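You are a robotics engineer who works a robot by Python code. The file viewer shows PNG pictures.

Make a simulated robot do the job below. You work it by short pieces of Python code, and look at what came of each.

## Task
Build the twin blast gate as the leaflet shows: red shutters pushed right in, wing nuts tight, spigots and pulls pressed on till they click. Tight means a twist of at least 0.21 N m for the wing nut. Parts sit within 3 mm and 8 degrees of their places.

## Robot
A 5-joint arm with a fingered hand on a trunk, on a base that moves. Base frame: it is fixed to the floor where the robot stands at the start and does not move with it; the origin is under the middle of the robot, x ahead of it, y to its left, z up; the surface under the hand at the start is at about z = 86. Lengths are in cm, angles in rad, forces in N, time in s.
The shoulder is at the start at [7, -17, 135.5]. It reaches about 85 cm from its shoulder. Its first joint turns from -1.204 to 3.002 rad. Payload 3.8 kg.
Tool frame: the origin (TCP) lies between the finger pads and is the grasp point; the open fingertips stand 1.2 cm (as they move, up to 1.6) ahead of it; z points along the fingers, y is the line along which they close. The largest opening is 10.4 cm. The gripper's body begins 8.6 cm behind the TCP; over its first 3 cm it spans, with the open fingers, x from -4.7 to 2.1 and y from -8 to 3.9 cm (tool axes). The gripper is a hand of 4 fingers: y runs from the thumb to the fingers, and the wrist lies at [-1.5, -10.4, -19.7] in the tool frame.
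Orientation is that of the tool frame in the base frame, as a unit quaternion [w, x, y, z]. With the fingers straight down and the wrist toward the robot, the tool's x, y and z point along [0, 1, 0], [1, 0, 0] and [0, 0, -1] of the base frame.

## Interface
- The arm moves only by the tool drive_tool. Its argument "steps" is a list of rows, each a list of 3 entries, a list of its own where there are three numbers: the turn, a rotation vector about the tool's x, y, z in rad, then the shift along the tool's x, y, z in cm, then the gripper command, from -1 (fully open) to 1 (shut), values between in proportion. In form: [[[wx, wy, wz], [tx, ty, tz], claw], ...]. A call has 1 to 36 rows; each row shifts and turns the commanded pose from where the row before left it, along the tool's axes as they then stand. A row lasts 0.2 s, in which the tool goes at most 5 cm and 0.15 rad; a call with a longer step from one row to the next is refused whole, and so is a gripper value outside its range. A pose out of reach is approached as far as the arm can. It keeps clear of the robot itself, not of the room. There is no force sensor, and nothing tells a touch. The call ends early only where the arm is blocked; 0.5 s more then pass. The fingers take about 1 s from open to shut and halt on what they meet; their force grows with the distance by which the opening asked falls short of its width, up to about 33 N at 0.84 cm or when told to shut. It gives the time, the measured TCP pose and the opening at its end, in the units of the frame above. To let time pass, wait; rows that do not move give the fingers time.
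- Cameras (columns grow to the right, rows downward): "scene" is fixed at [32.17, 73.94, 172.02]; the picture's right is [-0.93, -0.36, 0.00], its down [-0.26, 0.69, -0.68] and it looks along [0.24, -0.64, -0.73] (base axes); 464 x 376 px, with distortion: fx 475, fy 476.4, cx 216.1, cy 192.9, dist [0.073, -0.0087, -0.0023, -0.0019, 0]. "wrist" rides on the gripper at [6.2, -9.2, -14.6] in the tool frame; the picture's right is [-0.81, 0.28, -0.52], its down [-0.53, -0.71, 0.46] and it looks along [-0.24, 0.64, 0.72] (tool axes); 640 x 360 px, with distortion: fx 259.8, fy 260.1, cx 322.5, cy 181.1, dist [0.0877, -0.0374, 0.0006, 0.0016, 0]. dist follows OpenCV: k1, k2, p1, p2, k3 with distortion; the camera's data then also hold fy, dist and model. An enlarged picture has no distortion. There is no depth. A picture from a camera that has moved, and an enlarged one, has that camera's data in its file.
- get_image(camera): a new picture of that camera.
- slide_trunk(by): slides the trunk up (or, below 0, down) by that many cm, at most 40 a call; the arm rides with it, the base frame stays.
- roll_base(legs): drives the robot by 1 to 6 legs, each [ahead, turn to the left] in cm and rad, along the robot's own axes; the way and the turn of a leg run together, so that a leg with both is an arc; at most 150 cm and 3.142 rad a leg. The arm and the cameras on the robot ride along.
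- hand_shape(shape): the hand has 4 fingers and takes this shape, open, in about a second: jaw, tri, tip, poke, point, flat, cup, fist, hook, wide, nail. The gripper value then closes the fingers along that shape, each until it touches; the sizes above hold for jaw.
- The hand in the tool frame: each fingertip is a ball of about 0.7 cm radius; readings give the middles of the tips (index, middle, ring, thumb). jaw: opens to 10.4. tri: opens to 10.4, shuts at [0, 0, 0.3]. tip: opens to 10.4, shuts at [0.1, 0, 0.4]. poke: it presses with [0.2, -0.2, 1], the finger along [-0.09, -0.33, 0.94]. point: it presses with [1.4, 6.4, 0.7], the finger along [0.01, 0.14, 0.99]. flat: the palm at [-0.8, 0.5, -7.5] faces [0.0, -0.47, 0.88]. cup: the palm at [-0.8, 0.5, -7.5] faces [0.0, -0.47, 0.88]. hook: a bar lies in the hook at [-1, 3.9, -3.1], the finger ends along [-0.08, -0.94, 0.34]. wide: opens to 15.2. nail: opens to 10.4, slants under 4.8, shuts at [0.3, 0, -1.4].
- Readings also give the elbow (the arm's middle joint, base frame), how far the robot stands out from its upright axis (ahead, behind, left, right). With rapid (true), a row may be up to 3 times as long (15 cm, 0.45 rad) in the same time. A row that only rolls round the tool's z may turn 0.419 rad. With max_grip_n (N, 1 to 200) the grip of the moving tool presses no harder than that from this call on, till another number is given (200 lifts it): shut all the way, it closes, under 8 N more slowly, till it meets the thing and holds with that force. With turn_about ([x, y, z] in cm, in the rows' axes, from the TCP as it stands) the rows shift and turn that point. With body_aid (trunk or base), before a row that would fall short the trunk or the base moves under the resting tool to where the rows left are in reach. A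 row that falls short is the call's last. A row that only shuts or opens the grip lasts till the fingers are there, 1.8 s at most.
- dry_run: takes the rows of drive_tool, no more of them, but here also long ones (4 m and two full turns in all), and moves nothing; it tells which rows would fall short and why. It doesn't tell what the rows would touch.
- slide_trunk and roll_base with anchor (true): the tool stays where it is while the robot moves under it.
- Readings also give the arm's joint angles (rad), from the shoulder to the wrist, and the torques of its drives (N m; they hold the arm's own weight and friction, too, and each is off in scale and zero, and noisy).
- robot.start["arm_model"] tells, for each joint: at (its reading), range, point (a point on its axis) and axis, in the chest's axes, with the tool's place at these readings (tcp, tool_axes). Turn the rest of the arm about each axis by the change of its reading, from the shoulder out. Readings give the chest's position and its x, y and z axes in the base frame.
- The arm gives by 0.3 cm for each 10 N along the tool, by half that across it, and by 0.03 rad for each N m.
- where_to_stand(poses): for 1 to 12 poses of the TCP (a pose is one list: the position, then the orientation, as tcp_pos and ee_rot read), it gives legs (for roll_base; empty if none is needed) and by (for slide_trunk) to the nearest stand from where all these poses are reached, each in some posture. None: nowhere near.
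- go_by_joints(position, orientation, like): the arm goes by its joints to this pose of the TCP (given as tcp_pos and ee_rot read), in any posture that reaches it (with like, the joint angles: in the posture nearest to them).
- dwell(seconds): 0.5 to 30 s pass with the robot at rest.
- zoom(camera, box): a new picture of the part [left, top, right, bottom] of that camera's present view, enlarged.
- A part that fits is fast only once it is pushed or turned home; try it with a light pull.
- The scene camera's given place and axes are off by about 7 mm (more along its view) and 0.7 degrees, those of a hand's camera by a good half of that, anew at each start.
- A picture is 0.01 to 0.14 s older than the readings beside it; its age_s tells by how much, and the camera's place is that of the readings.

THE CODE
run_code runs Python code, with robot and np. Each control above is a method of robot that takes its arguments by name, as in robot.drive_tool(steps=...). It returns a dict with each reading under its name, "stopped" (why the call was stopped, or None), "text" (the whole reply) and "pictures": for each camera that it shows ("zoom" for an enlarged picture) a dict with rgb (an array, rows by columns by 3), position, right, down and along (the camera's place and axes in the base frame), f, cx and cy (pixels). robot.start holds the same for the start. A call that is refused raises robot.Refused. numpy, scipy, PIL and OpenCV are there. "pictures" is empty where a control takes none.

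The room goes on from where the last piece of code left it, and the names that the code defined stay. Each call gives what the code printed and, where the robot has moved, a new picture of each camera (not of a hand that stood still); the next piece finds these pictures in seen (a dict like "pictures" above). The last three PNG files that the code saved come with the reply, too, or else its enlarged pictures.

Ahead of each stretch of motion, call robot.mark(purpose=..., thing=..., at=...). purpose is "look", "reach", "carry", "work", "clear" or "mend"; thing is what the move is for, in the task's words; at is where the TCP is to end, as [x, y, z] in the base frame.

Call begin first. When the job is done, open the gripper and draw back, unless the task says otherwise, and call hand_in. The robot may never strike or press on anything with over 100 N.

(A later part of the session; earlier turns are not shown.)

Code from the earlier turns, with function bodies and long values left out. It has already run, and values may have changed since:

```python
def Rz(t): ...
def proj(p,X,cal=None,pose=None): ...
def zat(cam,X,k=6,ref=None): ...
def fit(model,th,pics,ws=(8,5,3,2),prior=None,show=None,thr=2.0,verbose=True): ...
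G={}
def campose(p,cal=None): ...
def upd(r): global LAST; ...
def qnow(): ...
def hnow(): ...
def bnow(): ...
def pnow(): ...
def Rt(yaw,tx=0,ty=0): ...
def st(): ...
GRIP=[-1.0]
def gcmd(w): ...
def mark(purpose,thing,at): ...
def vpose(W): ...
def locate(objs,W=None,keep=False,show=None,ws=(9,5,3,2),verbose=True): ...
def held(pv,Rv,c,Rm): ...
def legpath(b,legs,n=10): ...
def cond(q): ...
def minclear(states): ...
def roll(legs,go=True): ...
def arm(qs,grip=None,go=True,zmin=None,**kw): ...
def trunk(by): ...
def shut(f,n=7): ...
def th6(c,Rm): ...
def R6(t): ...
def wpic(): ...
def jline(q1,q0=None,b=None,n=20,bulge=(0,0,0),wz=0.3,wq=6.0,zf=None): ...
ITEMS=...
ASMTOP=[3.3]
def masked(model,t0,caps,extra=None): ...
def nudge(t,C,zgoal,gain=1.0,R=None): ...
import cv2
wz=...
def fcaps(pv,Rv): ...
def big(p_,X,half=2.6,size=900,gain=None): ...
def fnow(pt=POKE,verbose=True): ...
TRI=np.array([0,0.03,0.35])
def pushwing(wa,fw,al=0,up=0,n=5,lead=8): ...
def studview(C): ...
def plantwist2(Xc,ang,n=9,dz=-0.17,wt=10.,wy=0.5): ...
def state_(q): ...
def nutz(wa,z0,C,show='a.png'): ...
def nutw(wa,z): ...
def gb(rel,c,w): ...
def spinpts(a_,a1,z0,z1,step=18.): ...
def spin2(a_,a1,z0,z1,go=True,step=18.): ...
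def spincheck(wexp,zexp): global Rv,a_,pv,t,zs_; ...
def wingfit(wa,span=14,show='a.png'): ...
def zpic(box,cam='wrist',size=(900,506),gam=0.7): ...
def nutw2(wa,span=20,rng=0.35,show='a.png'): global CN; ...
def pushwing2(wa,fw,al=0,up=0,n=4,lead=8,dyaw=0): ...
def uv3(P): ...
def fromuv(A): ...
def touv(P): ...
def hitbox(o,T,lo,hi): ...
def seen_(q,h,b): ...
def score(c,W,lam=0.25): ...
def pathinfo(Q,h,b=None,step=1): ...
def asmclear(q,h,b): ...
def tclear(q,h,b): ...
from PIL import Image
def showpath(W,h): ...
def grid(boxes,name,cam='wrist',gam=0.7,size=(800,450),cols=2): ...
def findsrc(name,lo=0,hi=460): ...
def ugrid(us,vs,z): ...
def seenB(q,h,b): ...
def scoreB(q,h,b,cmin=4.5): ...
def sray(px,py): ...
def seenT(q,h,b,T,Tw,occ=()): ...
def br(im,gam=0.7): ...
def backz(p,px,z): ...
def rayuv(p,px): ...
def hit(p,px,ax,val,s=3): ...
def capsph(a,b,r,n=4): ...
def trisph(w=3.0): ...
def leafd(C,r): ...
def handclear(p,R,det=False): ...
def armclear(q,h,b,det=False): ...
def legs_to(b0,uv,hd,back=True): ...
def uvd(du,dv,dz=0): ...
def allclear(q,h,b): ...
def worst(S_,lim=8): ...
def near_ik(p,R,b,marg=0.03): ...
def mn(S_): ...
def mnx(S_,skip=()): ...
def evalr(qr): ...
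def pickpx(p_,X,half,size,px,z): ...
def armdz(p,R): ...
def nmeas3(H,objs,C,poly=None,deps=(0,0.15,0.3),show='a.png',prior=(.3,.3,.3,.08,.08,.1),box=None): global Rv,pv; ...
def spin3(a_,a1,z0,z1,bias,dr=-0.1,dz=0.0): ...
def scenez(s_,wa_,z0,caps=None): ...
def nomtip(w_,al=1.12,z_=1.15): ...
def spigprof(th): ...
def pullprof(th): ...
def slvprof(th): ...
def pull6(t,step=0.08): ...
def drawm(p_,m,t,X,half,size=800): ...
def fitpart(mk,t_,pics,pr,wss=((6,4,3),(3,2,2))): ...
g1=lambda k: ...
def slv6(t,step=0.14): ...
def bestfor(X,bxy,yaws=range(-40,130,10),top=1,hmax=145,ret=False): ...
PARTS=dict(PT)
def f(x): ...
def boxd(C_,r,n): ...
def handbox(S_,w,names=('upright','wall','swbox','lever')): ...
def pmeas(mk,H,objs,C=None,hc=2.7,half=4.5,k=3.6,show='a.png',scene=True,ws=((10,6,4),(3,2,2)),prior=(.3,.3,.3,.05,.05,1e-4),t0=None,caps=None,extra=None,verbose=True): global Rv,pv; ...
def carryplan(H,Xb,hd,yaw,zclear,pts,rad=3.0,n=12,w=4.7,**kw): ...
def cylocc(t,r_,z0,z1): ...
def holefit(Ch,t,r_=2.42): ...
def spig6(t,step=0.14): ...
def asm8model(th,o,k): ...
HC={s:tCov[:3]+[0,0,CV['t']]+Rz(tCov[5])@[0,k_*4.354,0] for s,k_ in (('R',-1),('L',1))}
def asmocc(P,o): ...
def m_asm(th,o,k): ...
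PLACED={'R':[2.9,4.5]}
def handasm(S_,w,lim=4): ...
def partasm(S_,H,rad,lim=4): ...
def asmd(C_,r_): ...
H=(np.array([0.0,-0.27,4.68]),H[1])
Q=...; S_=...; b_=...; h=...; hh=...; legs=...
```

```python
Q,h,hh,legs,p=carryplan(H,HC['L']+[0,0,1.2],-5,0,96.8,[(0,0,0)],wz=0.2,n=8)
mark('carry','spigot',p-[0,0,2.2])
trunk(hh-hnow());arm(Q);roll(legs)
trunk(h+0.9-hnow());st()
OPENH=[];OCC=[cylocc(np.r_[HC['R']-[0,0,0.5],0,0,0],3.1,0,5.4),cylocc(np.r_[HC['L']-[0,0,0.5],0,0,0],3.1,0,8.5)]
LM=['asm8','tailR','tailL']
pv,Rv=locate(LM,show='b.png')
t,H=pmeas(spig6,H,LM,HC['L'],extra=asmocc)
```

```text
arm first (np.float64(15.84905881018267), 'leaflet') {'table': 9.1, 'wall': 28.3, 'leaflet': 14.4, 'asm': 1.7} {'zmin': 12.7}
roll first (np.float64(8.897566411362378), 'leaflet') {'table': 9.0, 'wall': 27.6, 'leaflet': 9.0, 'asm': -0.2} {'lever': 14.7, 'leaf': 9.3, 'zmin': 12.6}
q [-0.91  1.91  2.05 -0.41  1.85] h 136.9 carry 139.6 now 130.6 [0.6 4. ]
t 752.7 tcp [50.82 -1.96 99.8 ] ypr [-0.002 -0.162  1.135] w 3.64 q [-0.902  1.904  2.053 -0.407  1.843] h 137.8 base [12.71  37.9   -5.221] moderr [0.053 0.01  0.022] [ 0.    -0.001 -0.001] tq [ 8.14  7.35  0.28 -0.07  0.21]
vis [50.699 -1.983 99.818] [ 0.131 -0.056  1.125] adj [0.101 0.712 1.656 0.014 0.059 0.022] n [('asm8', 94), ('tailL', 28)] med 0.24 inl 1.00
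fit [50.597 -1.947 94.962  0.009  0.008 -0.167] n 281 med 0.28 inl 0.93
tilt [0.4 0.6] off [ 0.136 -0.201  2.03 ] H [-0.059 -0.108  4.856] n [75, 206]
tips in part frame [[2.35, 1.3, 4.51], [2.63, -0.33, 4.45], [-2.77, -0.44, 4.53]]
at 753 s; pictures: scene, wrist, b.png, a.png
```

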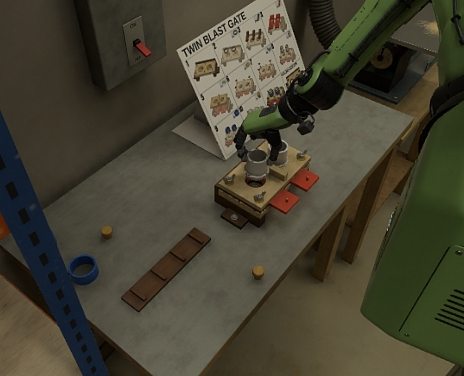

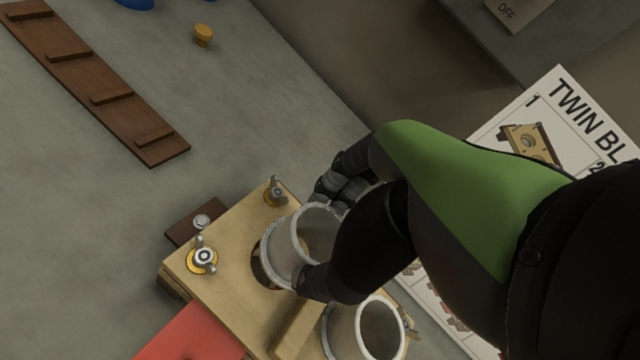

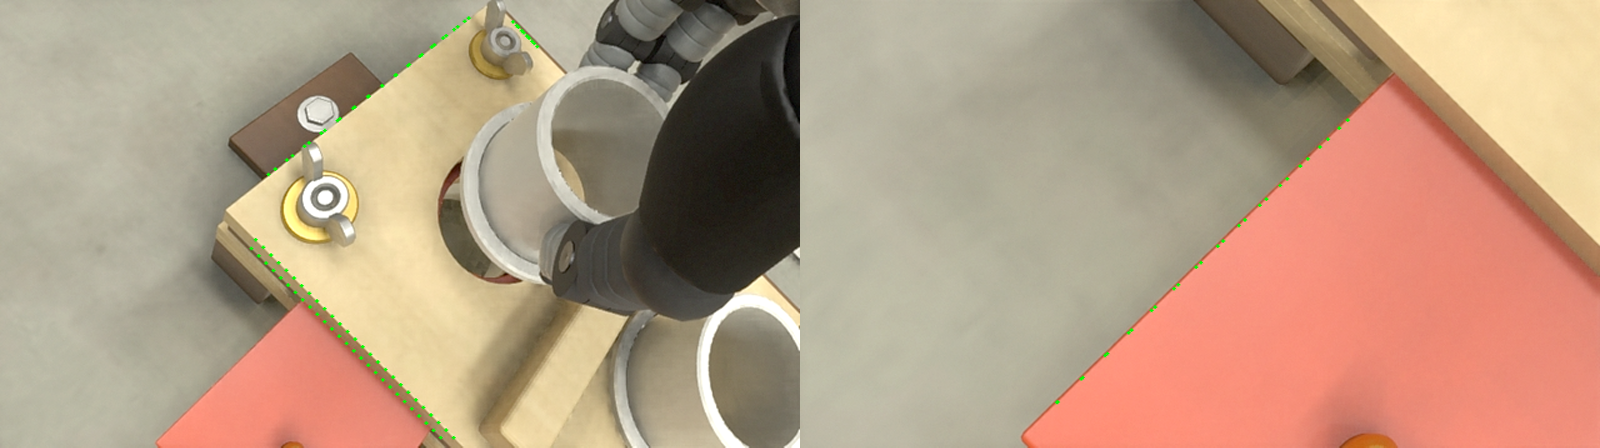

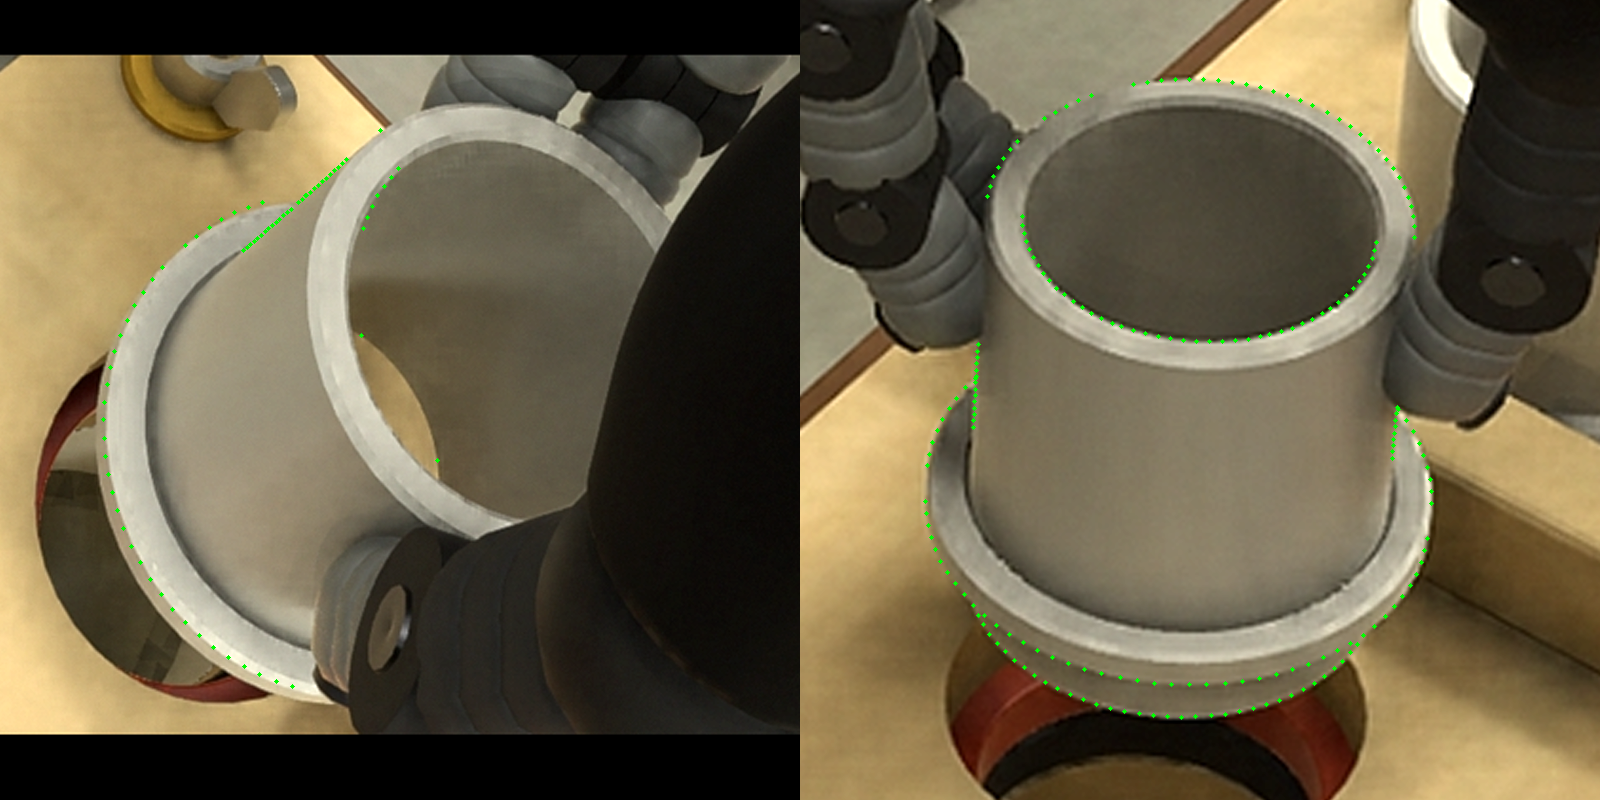

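```python
for H0 in ([0.03,-0.29,4.75],[0.0,-0.22,4.7]):
    t,H_=pmeas(spig6,(np.array(H0),H[1]),LM,HC['L'],extra=asmocc,ws=((5,3),(3,2,2)))
holefit(HC['L'],t)
```

```text
fit [50.594 -1.947 94.957  0.009  0.009 -0.167] n 275 med 0.25 inl 0.93
tilt [0.4 0.7] off [ 0.133 -0.202  2.025] H [-0.059 -0.112  4.861] n [75, 200]
tips in part frame [[2.35, 1.3, 4.52], [2.63, -0.33, 4.46], [-2.77, -0.44, 4.53]]
fit [50.588 -1.944 94.95   0.01   0.009 -0.167] n 275 med 0.26 inl 0.89
tilt [0.4 0.7] off [ 0.126 -0.202  2.018] H [-0.056 -0.118  4.869] n [71, 204]
tips in part frame [[2.36, 1.3, 4.52], [2.64, -0.33, 4.47], [-2.76, -0.44, 4.54]]
hole off (wrist, scene) [[-0.009, -0.063, 49], [0.112, -0.052, 76]]
at 753 s; pictures: a.png, b.png
```

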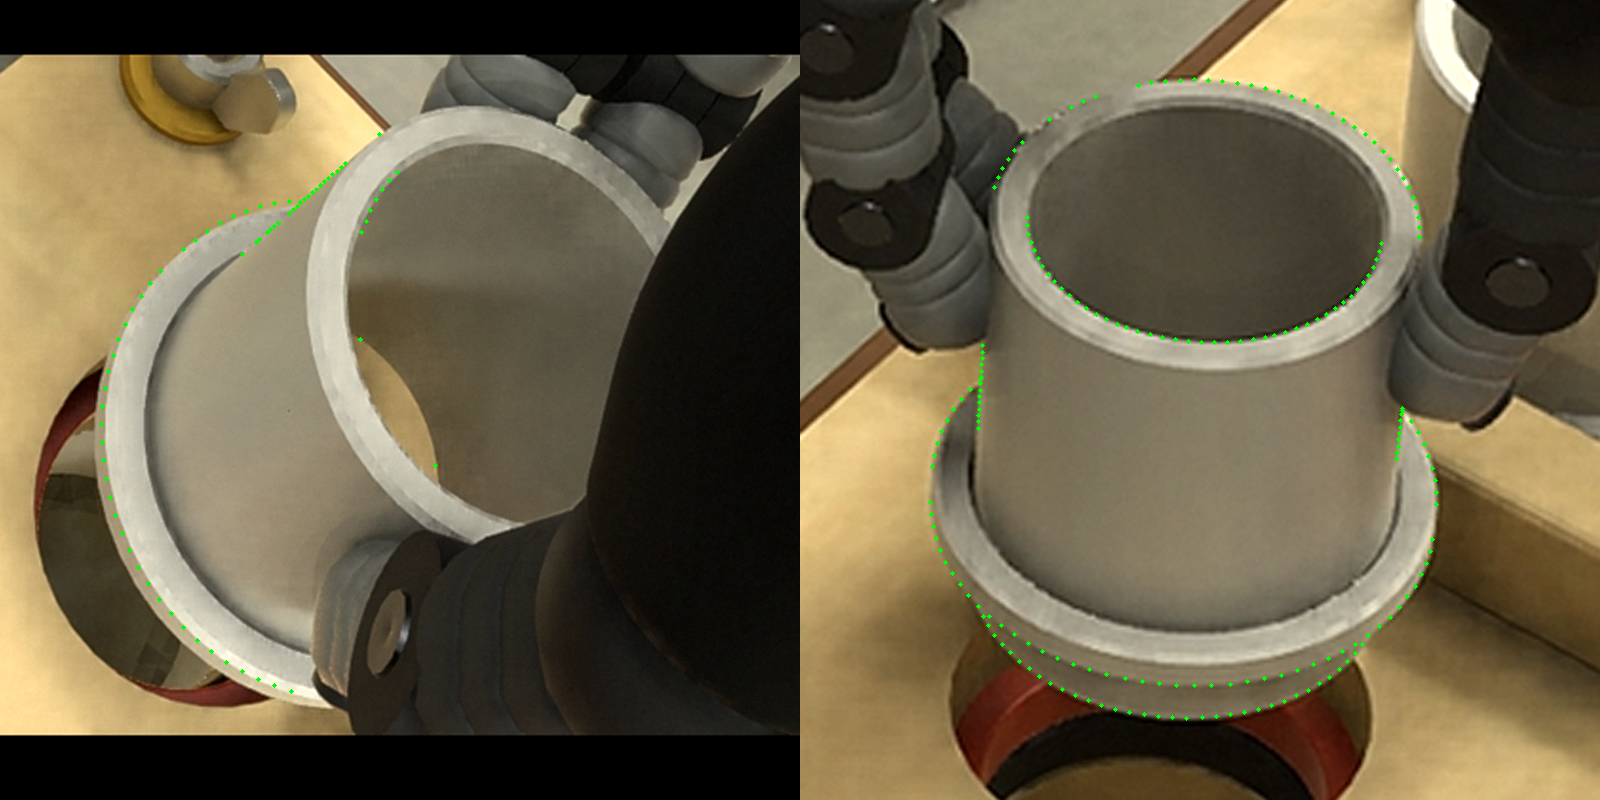

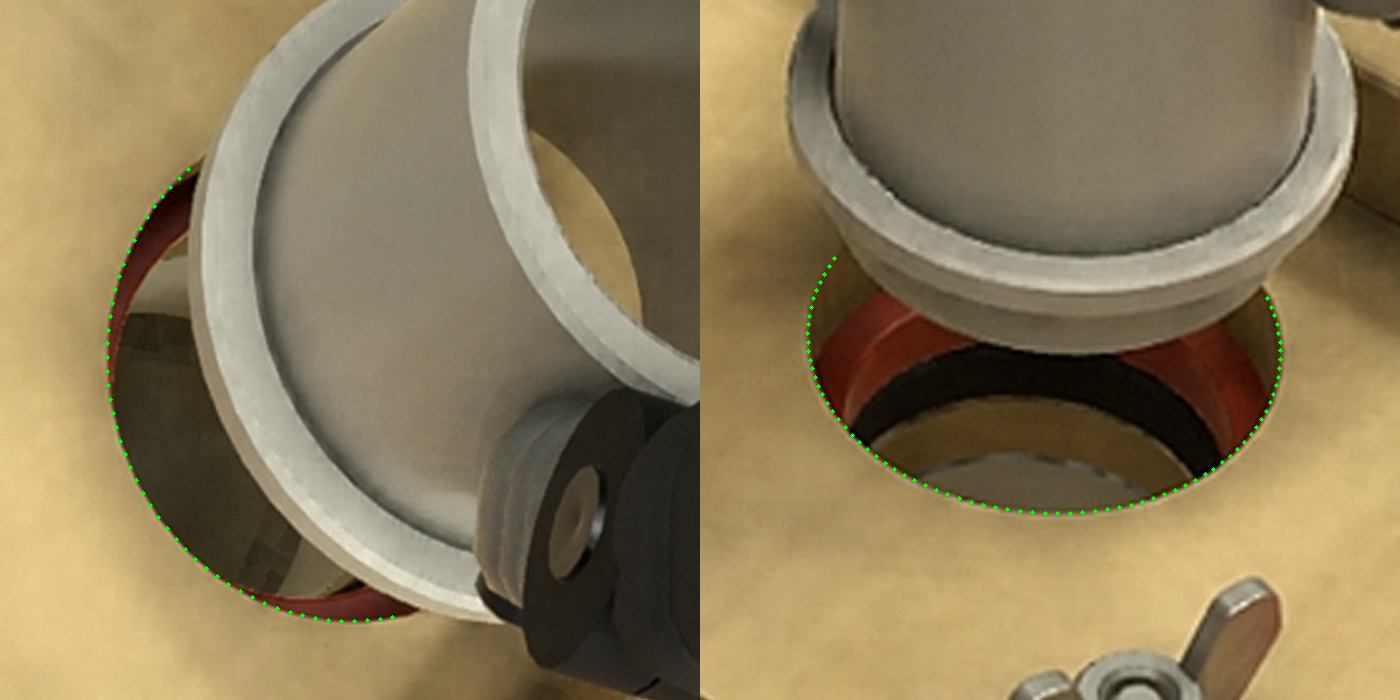

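```python
def pmeas2(mk,H,objs,C,bias,hc=2.7,half=4.5,k=3.6,ws=((6,4),(3,2,2)),prior=(.3,.3,.3,.05,.05,1e-4),t0=None,extra=None,show='a.png',cams=(0,1)):
    global pv,Rv
    if objs: pv,Rv=locate(objs,verbose=False);W=locate.W
    else: W=wpic();pv,Rv=vpose(W)
    A=Rz(G['ba']);B=[A@np.r_[b[:2],0] for b in bias];B=[B[i] for i in cams]
    t=th6(pv+Rv@H[0],Rv@H[1]) if t0 is None else np.array(t0,float);X=t[:3]+[0,0,hc]
    pics=[(wz(W,X,k) if i==0 else zat('scene',X,6)) for i in cams];cp=fcaps(pv,Rv)
    for w_ in ws:
        m0=masked(mk(t),t,cp,extra)
        def m(th,o,i): P,T=m0(th,o,i);return P+B[i],T
        t=fit(m,t,pics,ws=w_,prior=list(prior),verbose=(w_==ws[-1]))
    ims=[]
    for i,(p_,(E,nn,ok)) in enumerate(zip(pics,fit.obs)):
        im,M=big(p_,X,half,800);P,_=m(t,campose(p_)[0],i)
        for u_,v_ in proj(p_,P[ok])@M[:,:2].T+M[:,2]: cv2.circle(im,(int(u_),int(v_)),2,(0,255,0),-1)
        ims.append(im)
    Image.fromarray(np.hstack(ims)).save(show)
    Hn=held(pv,Rv,t[:3],R6(t));print('tilt',np.degrees(A.T[:2,:2]@t[3:5]).round(1),'off',(A.T@(t[:3]-C)).round(3),'H',Hn[0].round(3),'n',[int(o[2].sum()) for o in fit.obs]);return t,Hn
BIAS=[(-0.009,-0.063),(0.112,-0.052)]
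for H0 in ([0.03,-0.29,4.75],[-0.06,-0.11,4.86],[0.0,-0.27,4.85]):
    t,H_=pmeas2(spig6,(np.array(H0),H[1]),LM,HC['L'],BIAS,extra=asmocc)
```

```text
fit [50.497 -1.833 94.981  0.01   0.007 -0.167] n 311 med 0.22 inl 0.96
tilt [0.4 0.6] off [ 0.005 -0.124  2.049] H [ 0.055 -0.209  4.839] n [108, 203]
fit [50.496 -1.829 94.981  0.011  0.005 -0.167] n 316 med 0.25 inl 0.95
tilt [0.5 0.5] off [ 0.004 -0.121  2.049] H [ 0.059 -0.209  4.839] n [115, 201]
fit [50.495 -1.834 94.977  0.01   0.006 -0.167] n 317 med 0.25 inl 0.95
tilt [0.4 0.5] off [ 0.004 -0.125  2.045] H [ 0.055 -0.21   4.844] n [112, 205]
at 753 s; pictures: a.png
```

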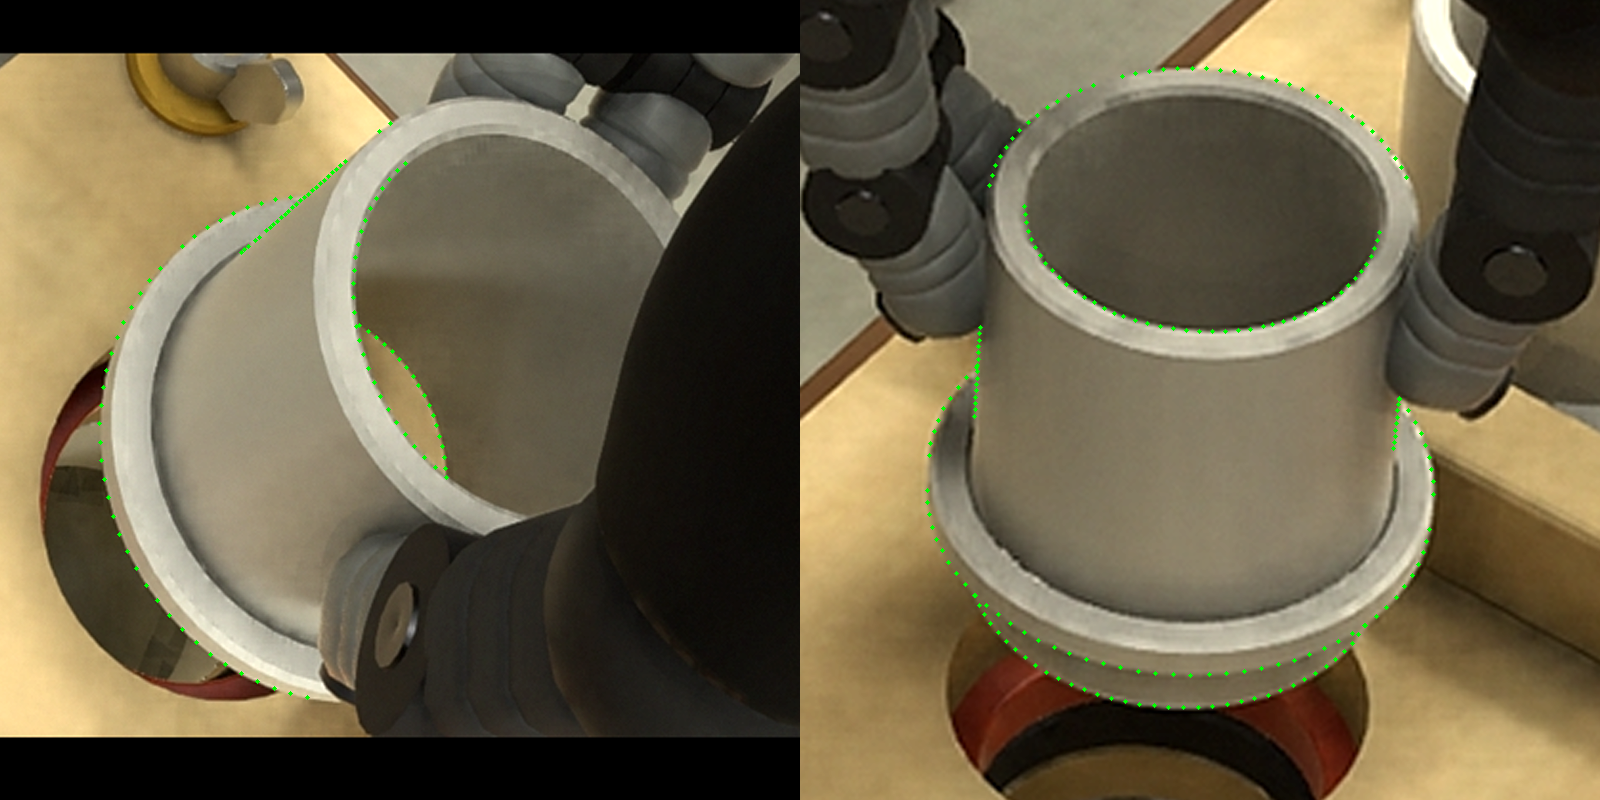

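```python
H=H_
nudge(t,HC['L'],0.25)
t,H=pmeas2(spig6,H,LM,HC['L'],BIAS,extra=asmocc);fnow(TRI)
```

```text
t 754.4 tcp [50.78 -1.83 98.11] ypr [-0.164 -0.16   1.135] w 3.64 q [-0.902  1.906  2.059 -0.414  1.845] h 136.1 base [12.7   37.97  -5.221] moderr [ 0.05  -0.076 -0.013] [ 0.001 -0.001 -0.003] tq [ 8.    7.3   0.28 -0.1   0.2 ]
fit [50.498 -1.669 93.305  0.    -0.006 -0.166] n 279 med 0.54 inl 0.76
tilt [ 0.1 -0.3] off [-0.044  0.032  0.373] H [ 0.076 -0.264  4.8  ] n [85, 194]
F [-1.2 -0.5  1.2] |F| 1.7 dir -157 resid [ 0.18 -0.34 -0.08  0.04 -0.02]
at 754 s; pictures: scene, wrist, a.png
```

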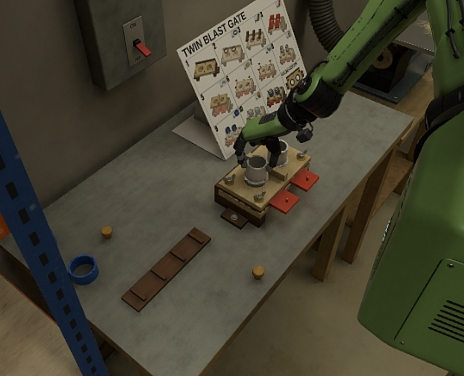

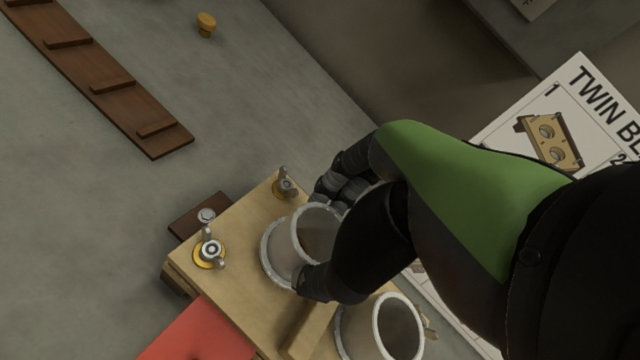

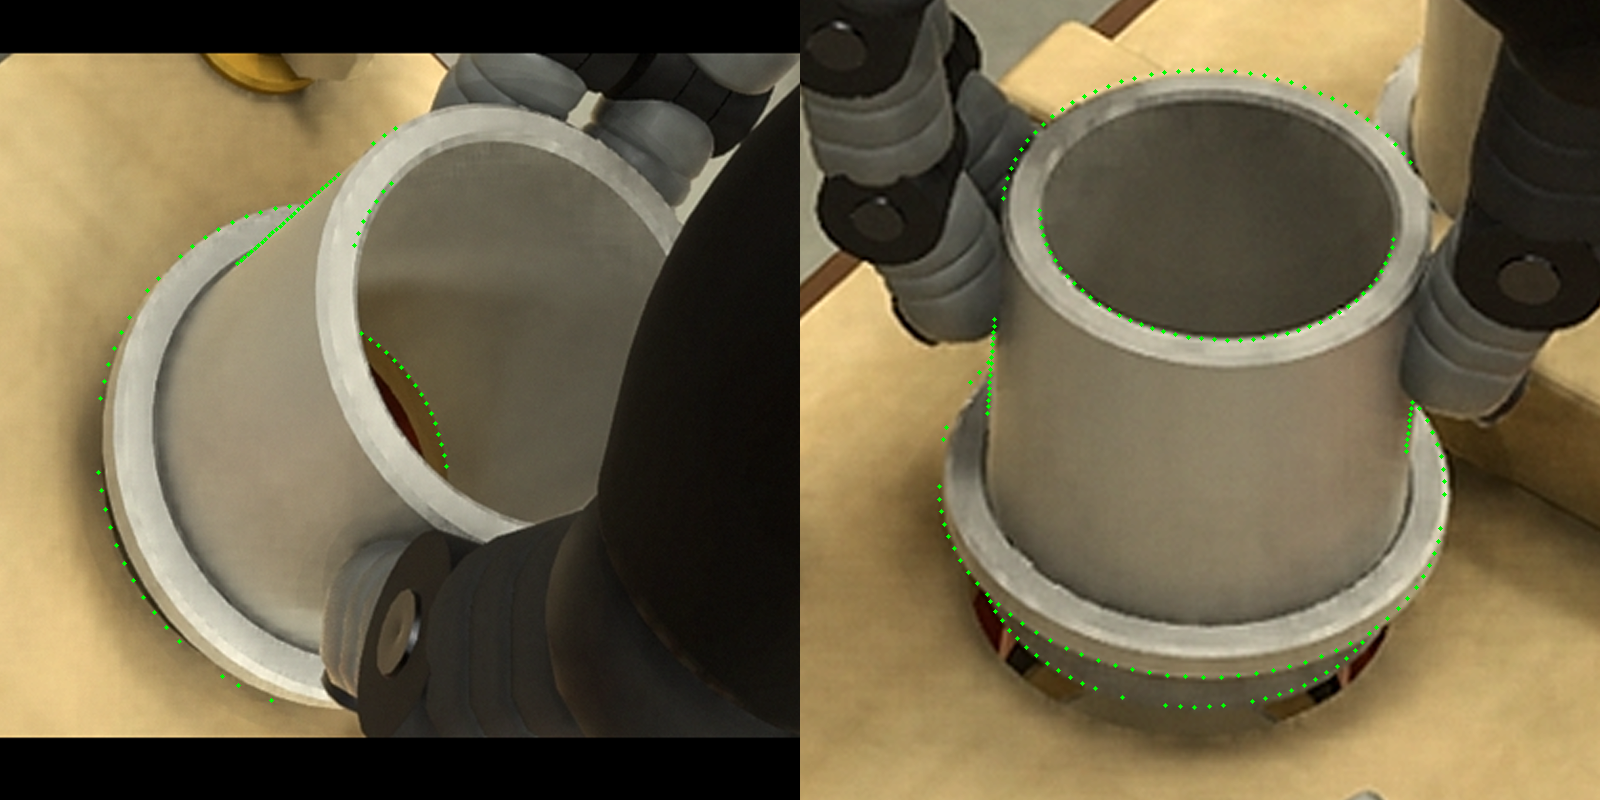

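```python
t0=np.r_[HC['L']+[0,0,0.35],0.01,0.006,t[5]]
ts,_=pmeas2(spig6,H,None,HC['L'],BIAS,extra=asmocc,cams=(1,),t0=t0,prior=(.3,.3,.01,.05,.05,1e-4))
pv,Rv=locate(LM,show='b.png');print(Rz(G['ba']).T@(pv+Rv@np.array([0.055,-0.21,4.84])-HC['L']))
```

```text
fit [50.431 -1.636 93.276  0.011  0.008 -0.166] n 202 med 0.2 inl 0.94
tilt [0.5 0.6] off [-0.118  0.043  0.343] H [ 0.109 -0.331  4.831] n [202]
vis [50.763 -1.836 98.093] [ 0.208 -0.     1.086] adj [-0.196  0.508  2.734 -0.037 -0.05   0.036] n [('asm8', 75), ('tailL', 34)] med 0.35 inl 0.89
[0.014 0.029 0.322]
at 754 s; pictures: a.png, b.png
```

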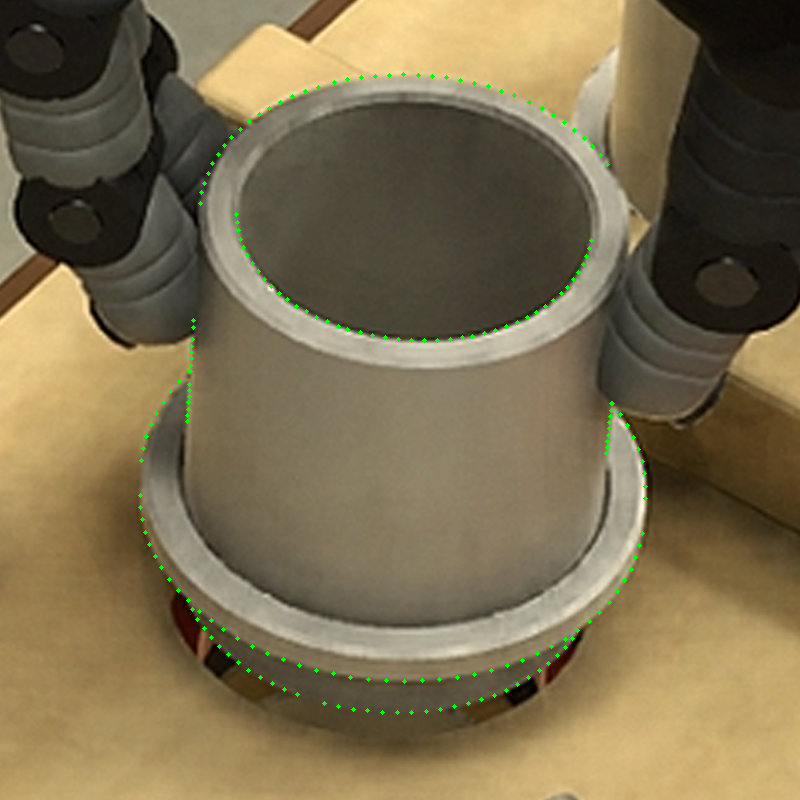

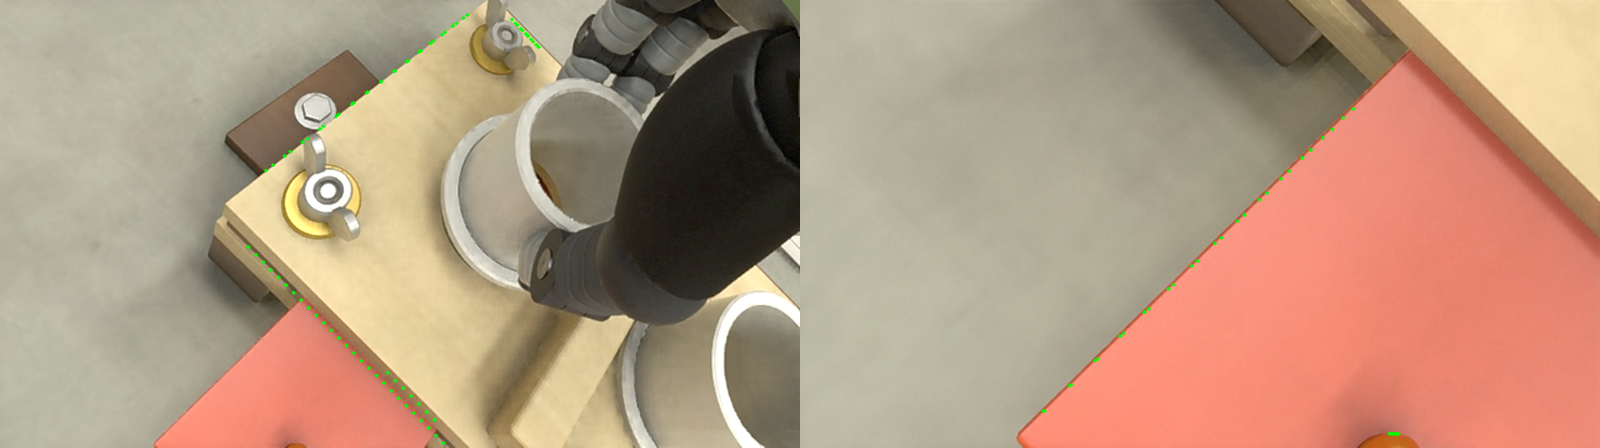

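```python
q,dza,dz=armdz(pv+Rz(G['ba'])@np.array([0.11,-0.02,0]),Rv);print(q-qnow(),dza)
arm(q,nmin=3);st()
t0=np.r_[HC['L']+[0,0,0.33+dza],0.01,0.006,t[5]]
ts,_=pmeas2(spig6,H,None,HC['L'],BIAS,extra=asmocc,cams=(1,),t0=t0,prior=(.3,.3,.01,.05,.05,1e-4))
```

```text
[ 0.     0.003 -0.003  0.003  0.003] 0.04567956568644149
t 755.2 tcp [50.75 -1.87 98.05] ypr [-0.162  0.002  1.135] w 3.64 q [-0.904  1.909  2.056 -0.41   1.848] h 136.1 base [12.71  37.92  -5.221] moderr [ 0.01  -0.033 -0.032] [ 0.    -0.001 -0.004] tq [ 8.68  7.17  0.21 -0.09  0.22]
fit [50.453 -1.638 93.301  0.01   0.01  -0.166] n 208 med 0.21 inl 0.96
tilt [0.4 0.7] off [-0.096  0.048  0.369] H [ 0.217 -0.172  4.769] n [208]
at 755 s; pictures: scene, wrist, a.png
```

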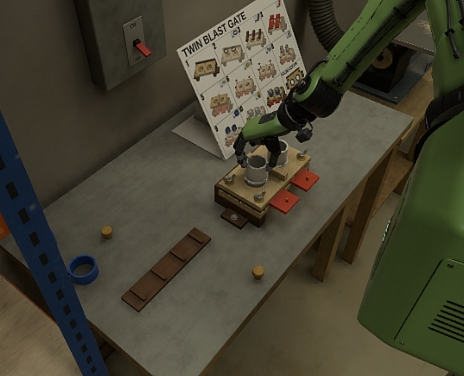

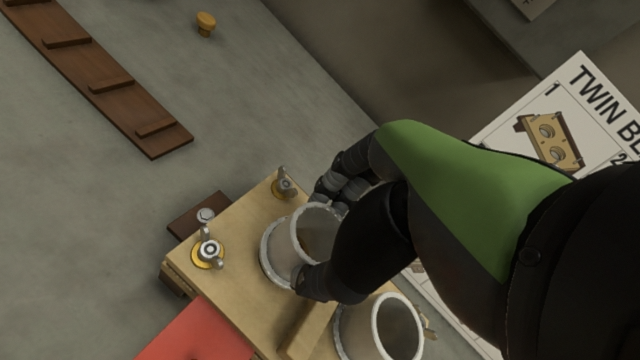

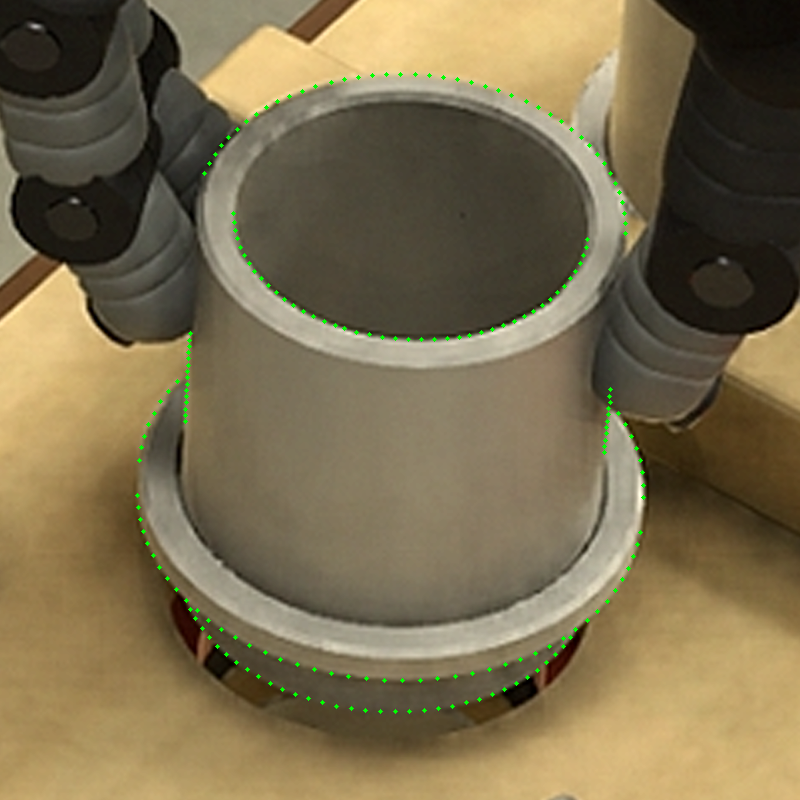

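```python
q,dza,dz=armdz(pv+Rz(G['ba'])@np.array([0.06,-0.02,0]),Rv)
arm(q,nmin=2);trunk(-0.8);st();fnow(TRI)
t0=np.r_[HC['L']+[0,0,-0.42],0.01,0.006,t[5]]
ts,_=pmeas2(spig6,H,None,HC['L'],BIAS,extra=asmocc,cams=(1,),t0=t0,prior=(.03,.03,.3,.05,.05,1e-4),ws=((10,6,4),(3,2,2)))
```

```text
t 756.6 tcp [50.89 -2.04 97.17] ypr [-0.162  0.002  1.135] w 3.64 q [-0.902  1.911  2.053 -0.407  1.852] h 135.16 base [12.66  37.76  -5.221] moderr [ 0.055  0.024 -0.061] [-0.001  0.001 -0.002] tq [ 7.92  8.19  0.17 -0.15  0.2 ]
F [-0.4 -0.5  0.6] |F| 0.8 dir -130 resid [-0.07  0.5  -0.03  0.02 -0.02]
fit [50.586 -1.765 92.474  0.019  0.008 -0.166] n 174 med 0.2 inl 0.94
tilt [0.9 0.8] off [ 0.07  -0.032 -0.458] H [ 0.288 -0.289  4.668] n [174]
at 757 s; pictures: scene, wrist, a.png
```

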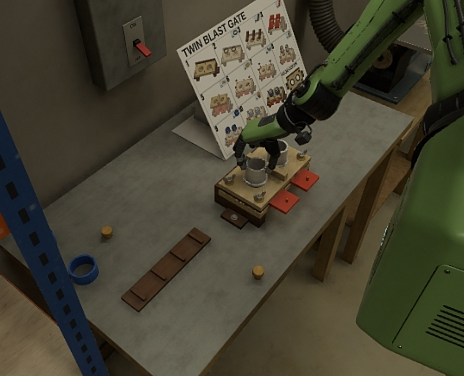

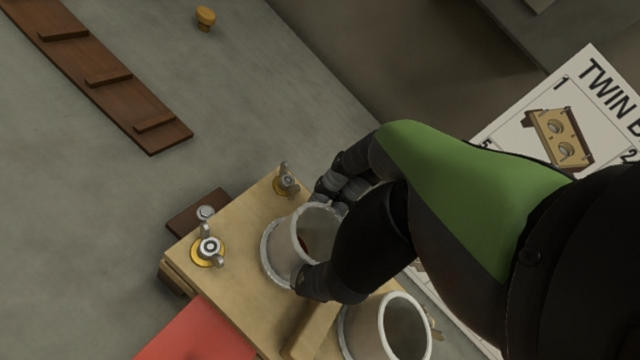

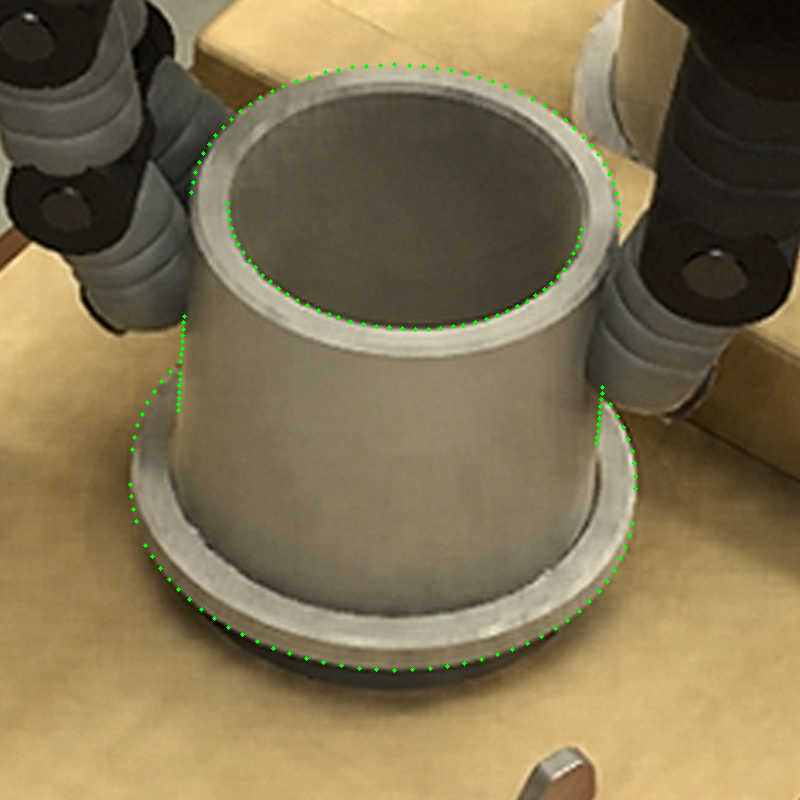

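```python
mark('work','spigot',pnow()-[0,0,0.6])
shut(30,2)
trunk(-1.45);st();fnow(TRI)
t0=np.r_[HC['L']+[0,0,-1.0],0.0,0.0,t[5]]
ts,_=pmeas2(spig6,H,None,HC['L'],BIAS,extra=asmocc,cams=(1,),t0=t0,prior=(.03,.03,.3,.05,.05,1e-4),ws=((10,6,4),(3,2,2)))
Sb=zat('scene',HC['L']+[0,0,2],6)
```

```text
t 758.2 tcp [50.96 -1.76 96.41] ypr [-0.246 -0.403  0.892] w 3.4 q [-0.899  1.932  2.054 -0.414  1.873] h 133.76 base [12.33  37.93  -5.267] moderr [-0.001  0.149  0.192] [ 0.    -0.003  0.001] tq [0.56 5.88 0.63 0.48 0.05]
F [ -0.3   1.  -20.7] |F| 20.7 dir 109 resid [-0.14  0.7   0.    0.01 -0.02]
fit [50.513 -1.709 91.557  0.054  0.02  -0.166] n 92 med 0.3 inl 0.86
tilt [2.6 2.1] off [-0.018 -0.001 -1.375] H [ 0.017 -0.451  4.855] n [92]
at 758 s; pictures: scene, wrist, a.png
```

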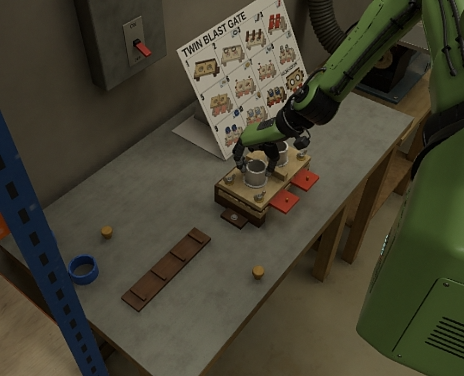

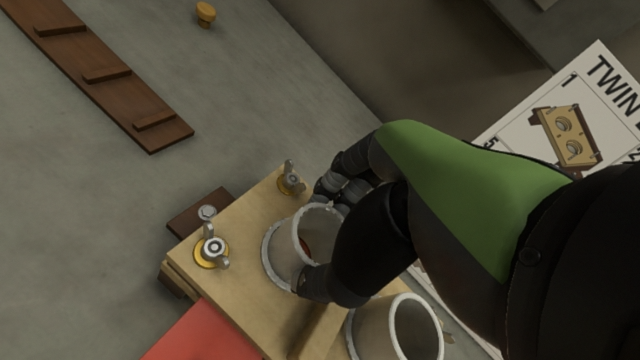

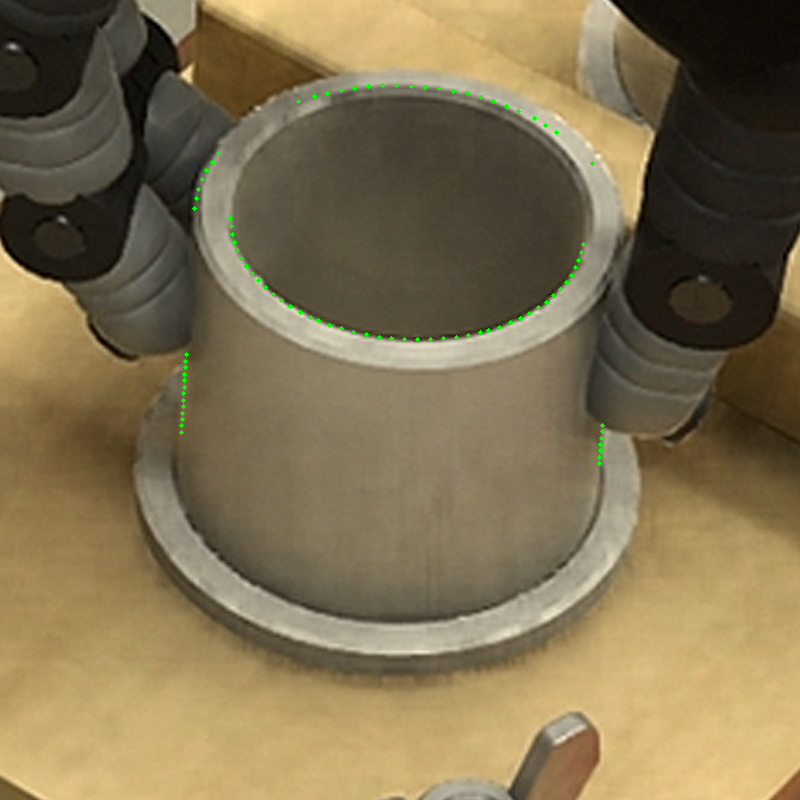

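```python
trunk(0.8);fnow(TRI)
shut(3,2)
trunk(0.8);st();fnow(TRI)
Sc=zat('scene',HC['L']+[0,0,2],6)
Image.fromarray(np.hstack([big(s,HC['L']+[0,0,2],4.5,800)[0] for s in (Sb,Sc)])).save('a.png')
```

```text
F [-4.4 -3.3  5.9] |F| 8.1 dir -143 resid [ 0.1  -0.02 -0.08  0.04 -0.02]
t 760.5 tcp [50.9  -2.08 97.3 ] ypr [-0.001 -0.081  1.216] w 3.86 q [-0.902  1.909  2.053 -0.408  1.848] h 135.38 base [12.8   37.94  -5.233] moderr [-0.038 -0.149 -0.124] [ 0.003 -0.    -0.   ] tq [ 8.81  7.55  0.18 -0.12  0.22]
F [-0.5 -0.4  2.5] |F| 2.6 dir -143 resid [ 0.22 -0.36 -0.11  0.05 -0.02]
at 761 s; pictures: scene, wrist, a.png
```

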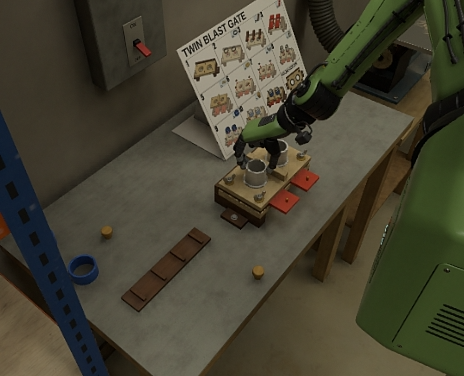

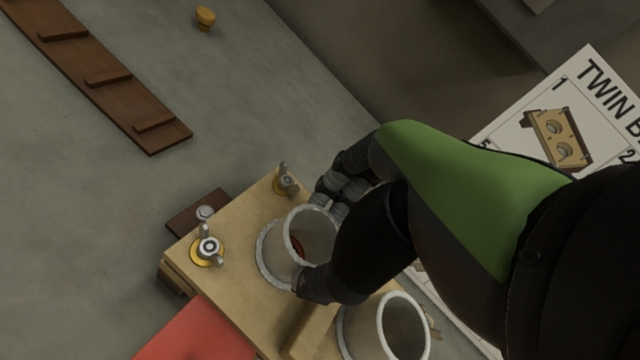

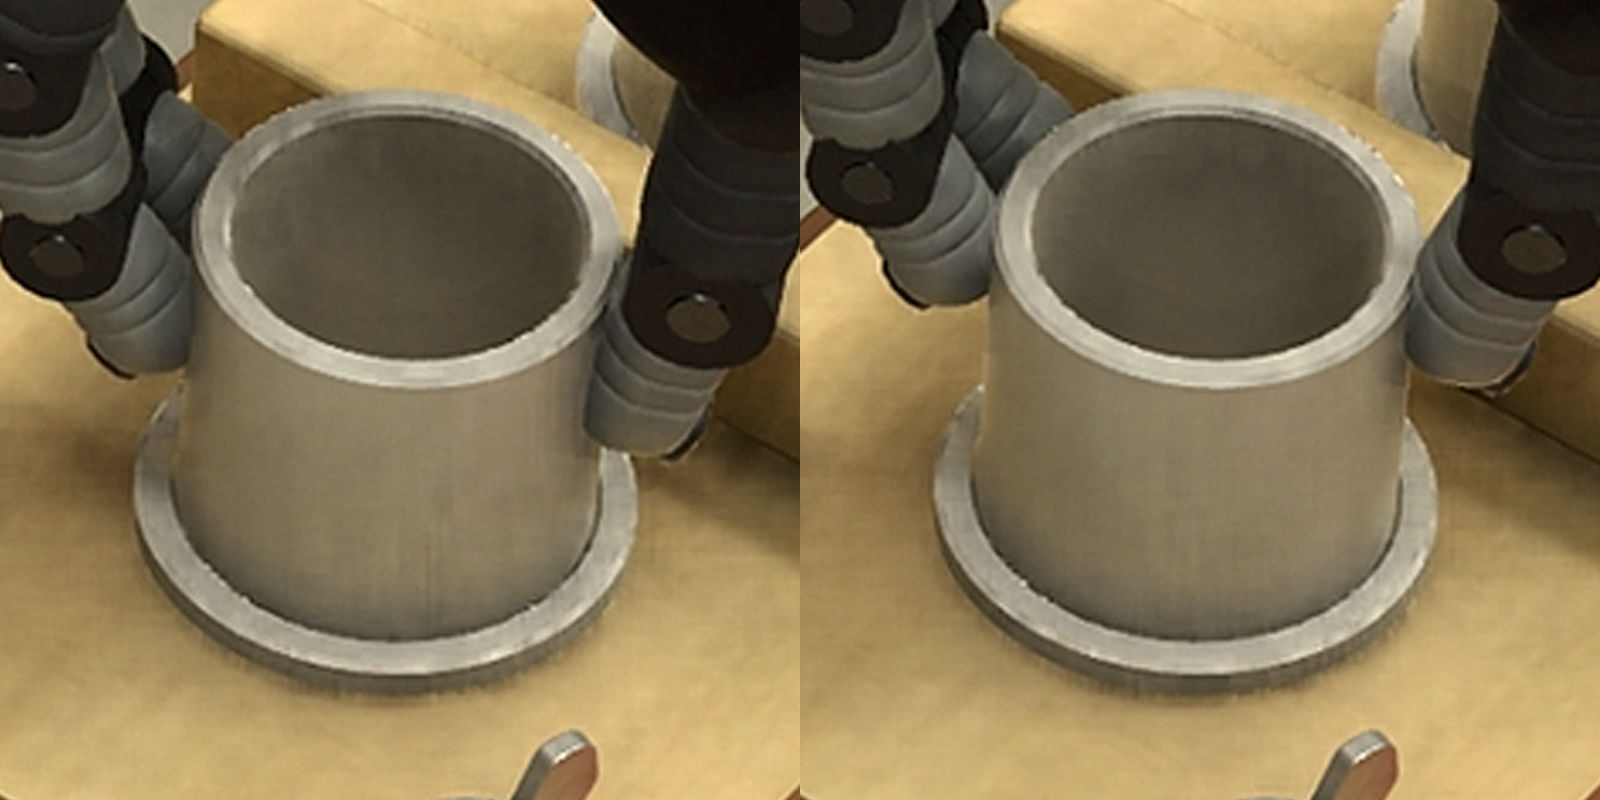

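```python
PLACED['L']=[2.9,4.5];ASMTOP[0]=6.6
print(PARTS['slv1'],PARTS['slv2'],ITEMS)
XS=PARTS['slv1'][:3]+[0,0,2.1]
for o in bestfor(XS,bnow()[:2],top=8): print(round(o[0],2),round(o[1]),o[2],o[3].round(2),round(o[4],1),np.round(cond(o[3]),2))
def reachplan(X,hd,yaw,w,zclear,n=10,up=0,**kw):
    b_=np.r_[bnow()[:2],np.radians(hd)];R_=Rt(yaw);q,h=near_ik(X-R_@TRI,R_,b_,0.06);legs=[(0,b_[2]-bnow()[2])];Q=jline(q,n=n,**kw)
    hh=max(hnow()+up,h+zclear-X[2])
    for f in ('arm','roll'):
        S_=[(x,hh,bnow()) for x in Q]+[(q,hh,bb) for bb in legpath(bnow(),legs,20)] if f=='arm' else [(qnow(),hh,bb) for bb in legpath(bnow(),legs,20)]+[(x,hh,b_) for x in Q]
        print(f,'first',minclear(S_),handasm(S_,w),handbox(S_,w))
    S2=[(q,x,b_) for x in np.linspace(hh,h,12)];print('down',minclear(S2),handasm(S2,w),handbox(S2,w));print('q',q.round(2),'h %.1f carry %.1f now %.1f'%(h,hh,hnow()),np.round(cond(q),1))
    return Q,h,hh,legs
Q,h,hh,legs=reachplan(XS,31,30,7.6,93,up=3)
```

```text
[77.539 30.676 85.882 -0.     0.     0.   ] [89.774 27.611 85.884  0.     0.    -0.   ] {'slv1': ((77.6, 30.7), 3, 3.4), 'slv2': ((89.8, 27.6), 3, 3.1), 'pull1': ((77.9, 20.4), 1.3, 2.55), 'pull2': ((43.17, 18.48), 1.3, 2.5)}
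0.0 33 30 [-0.95  2.2   1.78 -0.24  2.24] 122.8 [0.6  3.23]
0.0 58 50 [-0.91  1.35  1.36  0.13  1.45] 137.6 [0.69 2.9 ]
0.0 58 60 [-0.93  1.39  1.3   0.29  1.35] 136.6 [0.64 2.97]
0.0 63 50 [-0.89  1.22  1.24  0.19  1.39] 140.5 [0.63 2.88]
0.0 63 60 [-0.92  1.26  1.19  0.35  1.3 ] 139.2 [0.56 2.97]
0.0 63 70 [-0.95  1.32  1.15  0.5   1.21] 137.6 [0.62 3.08]
0.02 53 70 [-0.95  1.56  1.33  0.42  1.32] 132.6 [0.71 3.06]
0.03 53 60 [-0.93  1.52  1.4   0.25  1.42] 133.7 [0.71 2.98]
arm first (np.float64(6.329897841583383), 'upright') {'spigL': 2.3} {'upright': 4.7, 'wall': 14.8, 'swbox': 11.1, 'lever': 9.7, 'leaf': 7.9, 'zmin': 13.9}
roll first (np.float64(6.329897841583383), 'upright') {'spigL': 1.8} {'upright': 4.7, 'leaf': 14.8, 'zmin': 13.4}
down (np.float64(6.329897841583383), 'upright') {'slv1': 0.7} {'upright': 4.7, 'zmin': 1.3}
q [-0.93  2.25  1.78 -0.23  2.27] h 121.6 carry 138.4 now 135.4 [0.6 3.2]
at 761 s; pictures: none, as the robot has not moved
```

```python
mark('clear','spigot',pnow()+[0,0,3])
GRIP[0]=gcmd(6.2);upd(robot.drive_tool(steps=[[[0,0,0],[0,0,0],gcmd(6.2)]]*2,max_grip_n=15))
trunk(hh-hnow())
mark('reach','sleeve',XS+[0,0,0.35])
roll(legs)
R_=Rt(30);q,h=near_ik(XS-R_@TRI,R_,bnow(),0.06);arm(jline(q,n=8),grip=gcmd(7.6));trunk(h+3.0-hnow());st()
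pv,Rv=locate(['board'],show='b.png');print(pv+Rv@TRI-XS)
t,_=pmeas(slv6,None,['board'],PARTS['slv1'][:3],hc=1.5,t0=PARTS['slv1'],prior=(.5,.5,.02,.003,.003,1e-4));print(pv+Rv@TRI-t[:3])
```

```text
t 769.0 tcp [77.58 30.76 91.28] ypr [29.999  0.157  0.042] w 7.83 q [-0.935  2.257  1.778 -0.22   2.272] h 124.59 base [12.61  37.84  31.043] moderr [ 0.133  0.119 -0.056] [-0.001  0.001 -0.   ] tq [11.37  6.13 -1.78 -0.45  0.2 ]
vis [77.499 30.664 91.402] [29.921  0.155  0.105] adj [0. 0. 0. 0. 0. 0.] n [('board', 0)] med nan inl nan
[-0.015  0.003  3.07 ]
fit [77.536 30.667 85.866 -0.004 -0.01  -0.   ] n 351 med 0.37 inl 0.84
tilt [-0.  -0.6] off [ 0.001 -0.01  -0.016] H [-0.026  0.049  5.536] n [145, 206]
tips in part frame [[3.49, 3.05, 5.06], [4.3, 1.44, 5.08], [-3.99, -2.31, 5.32]]
[-0.013  0.012  5.187]
at 769 s; pictures: scene, wrist, b.png, a.png
```

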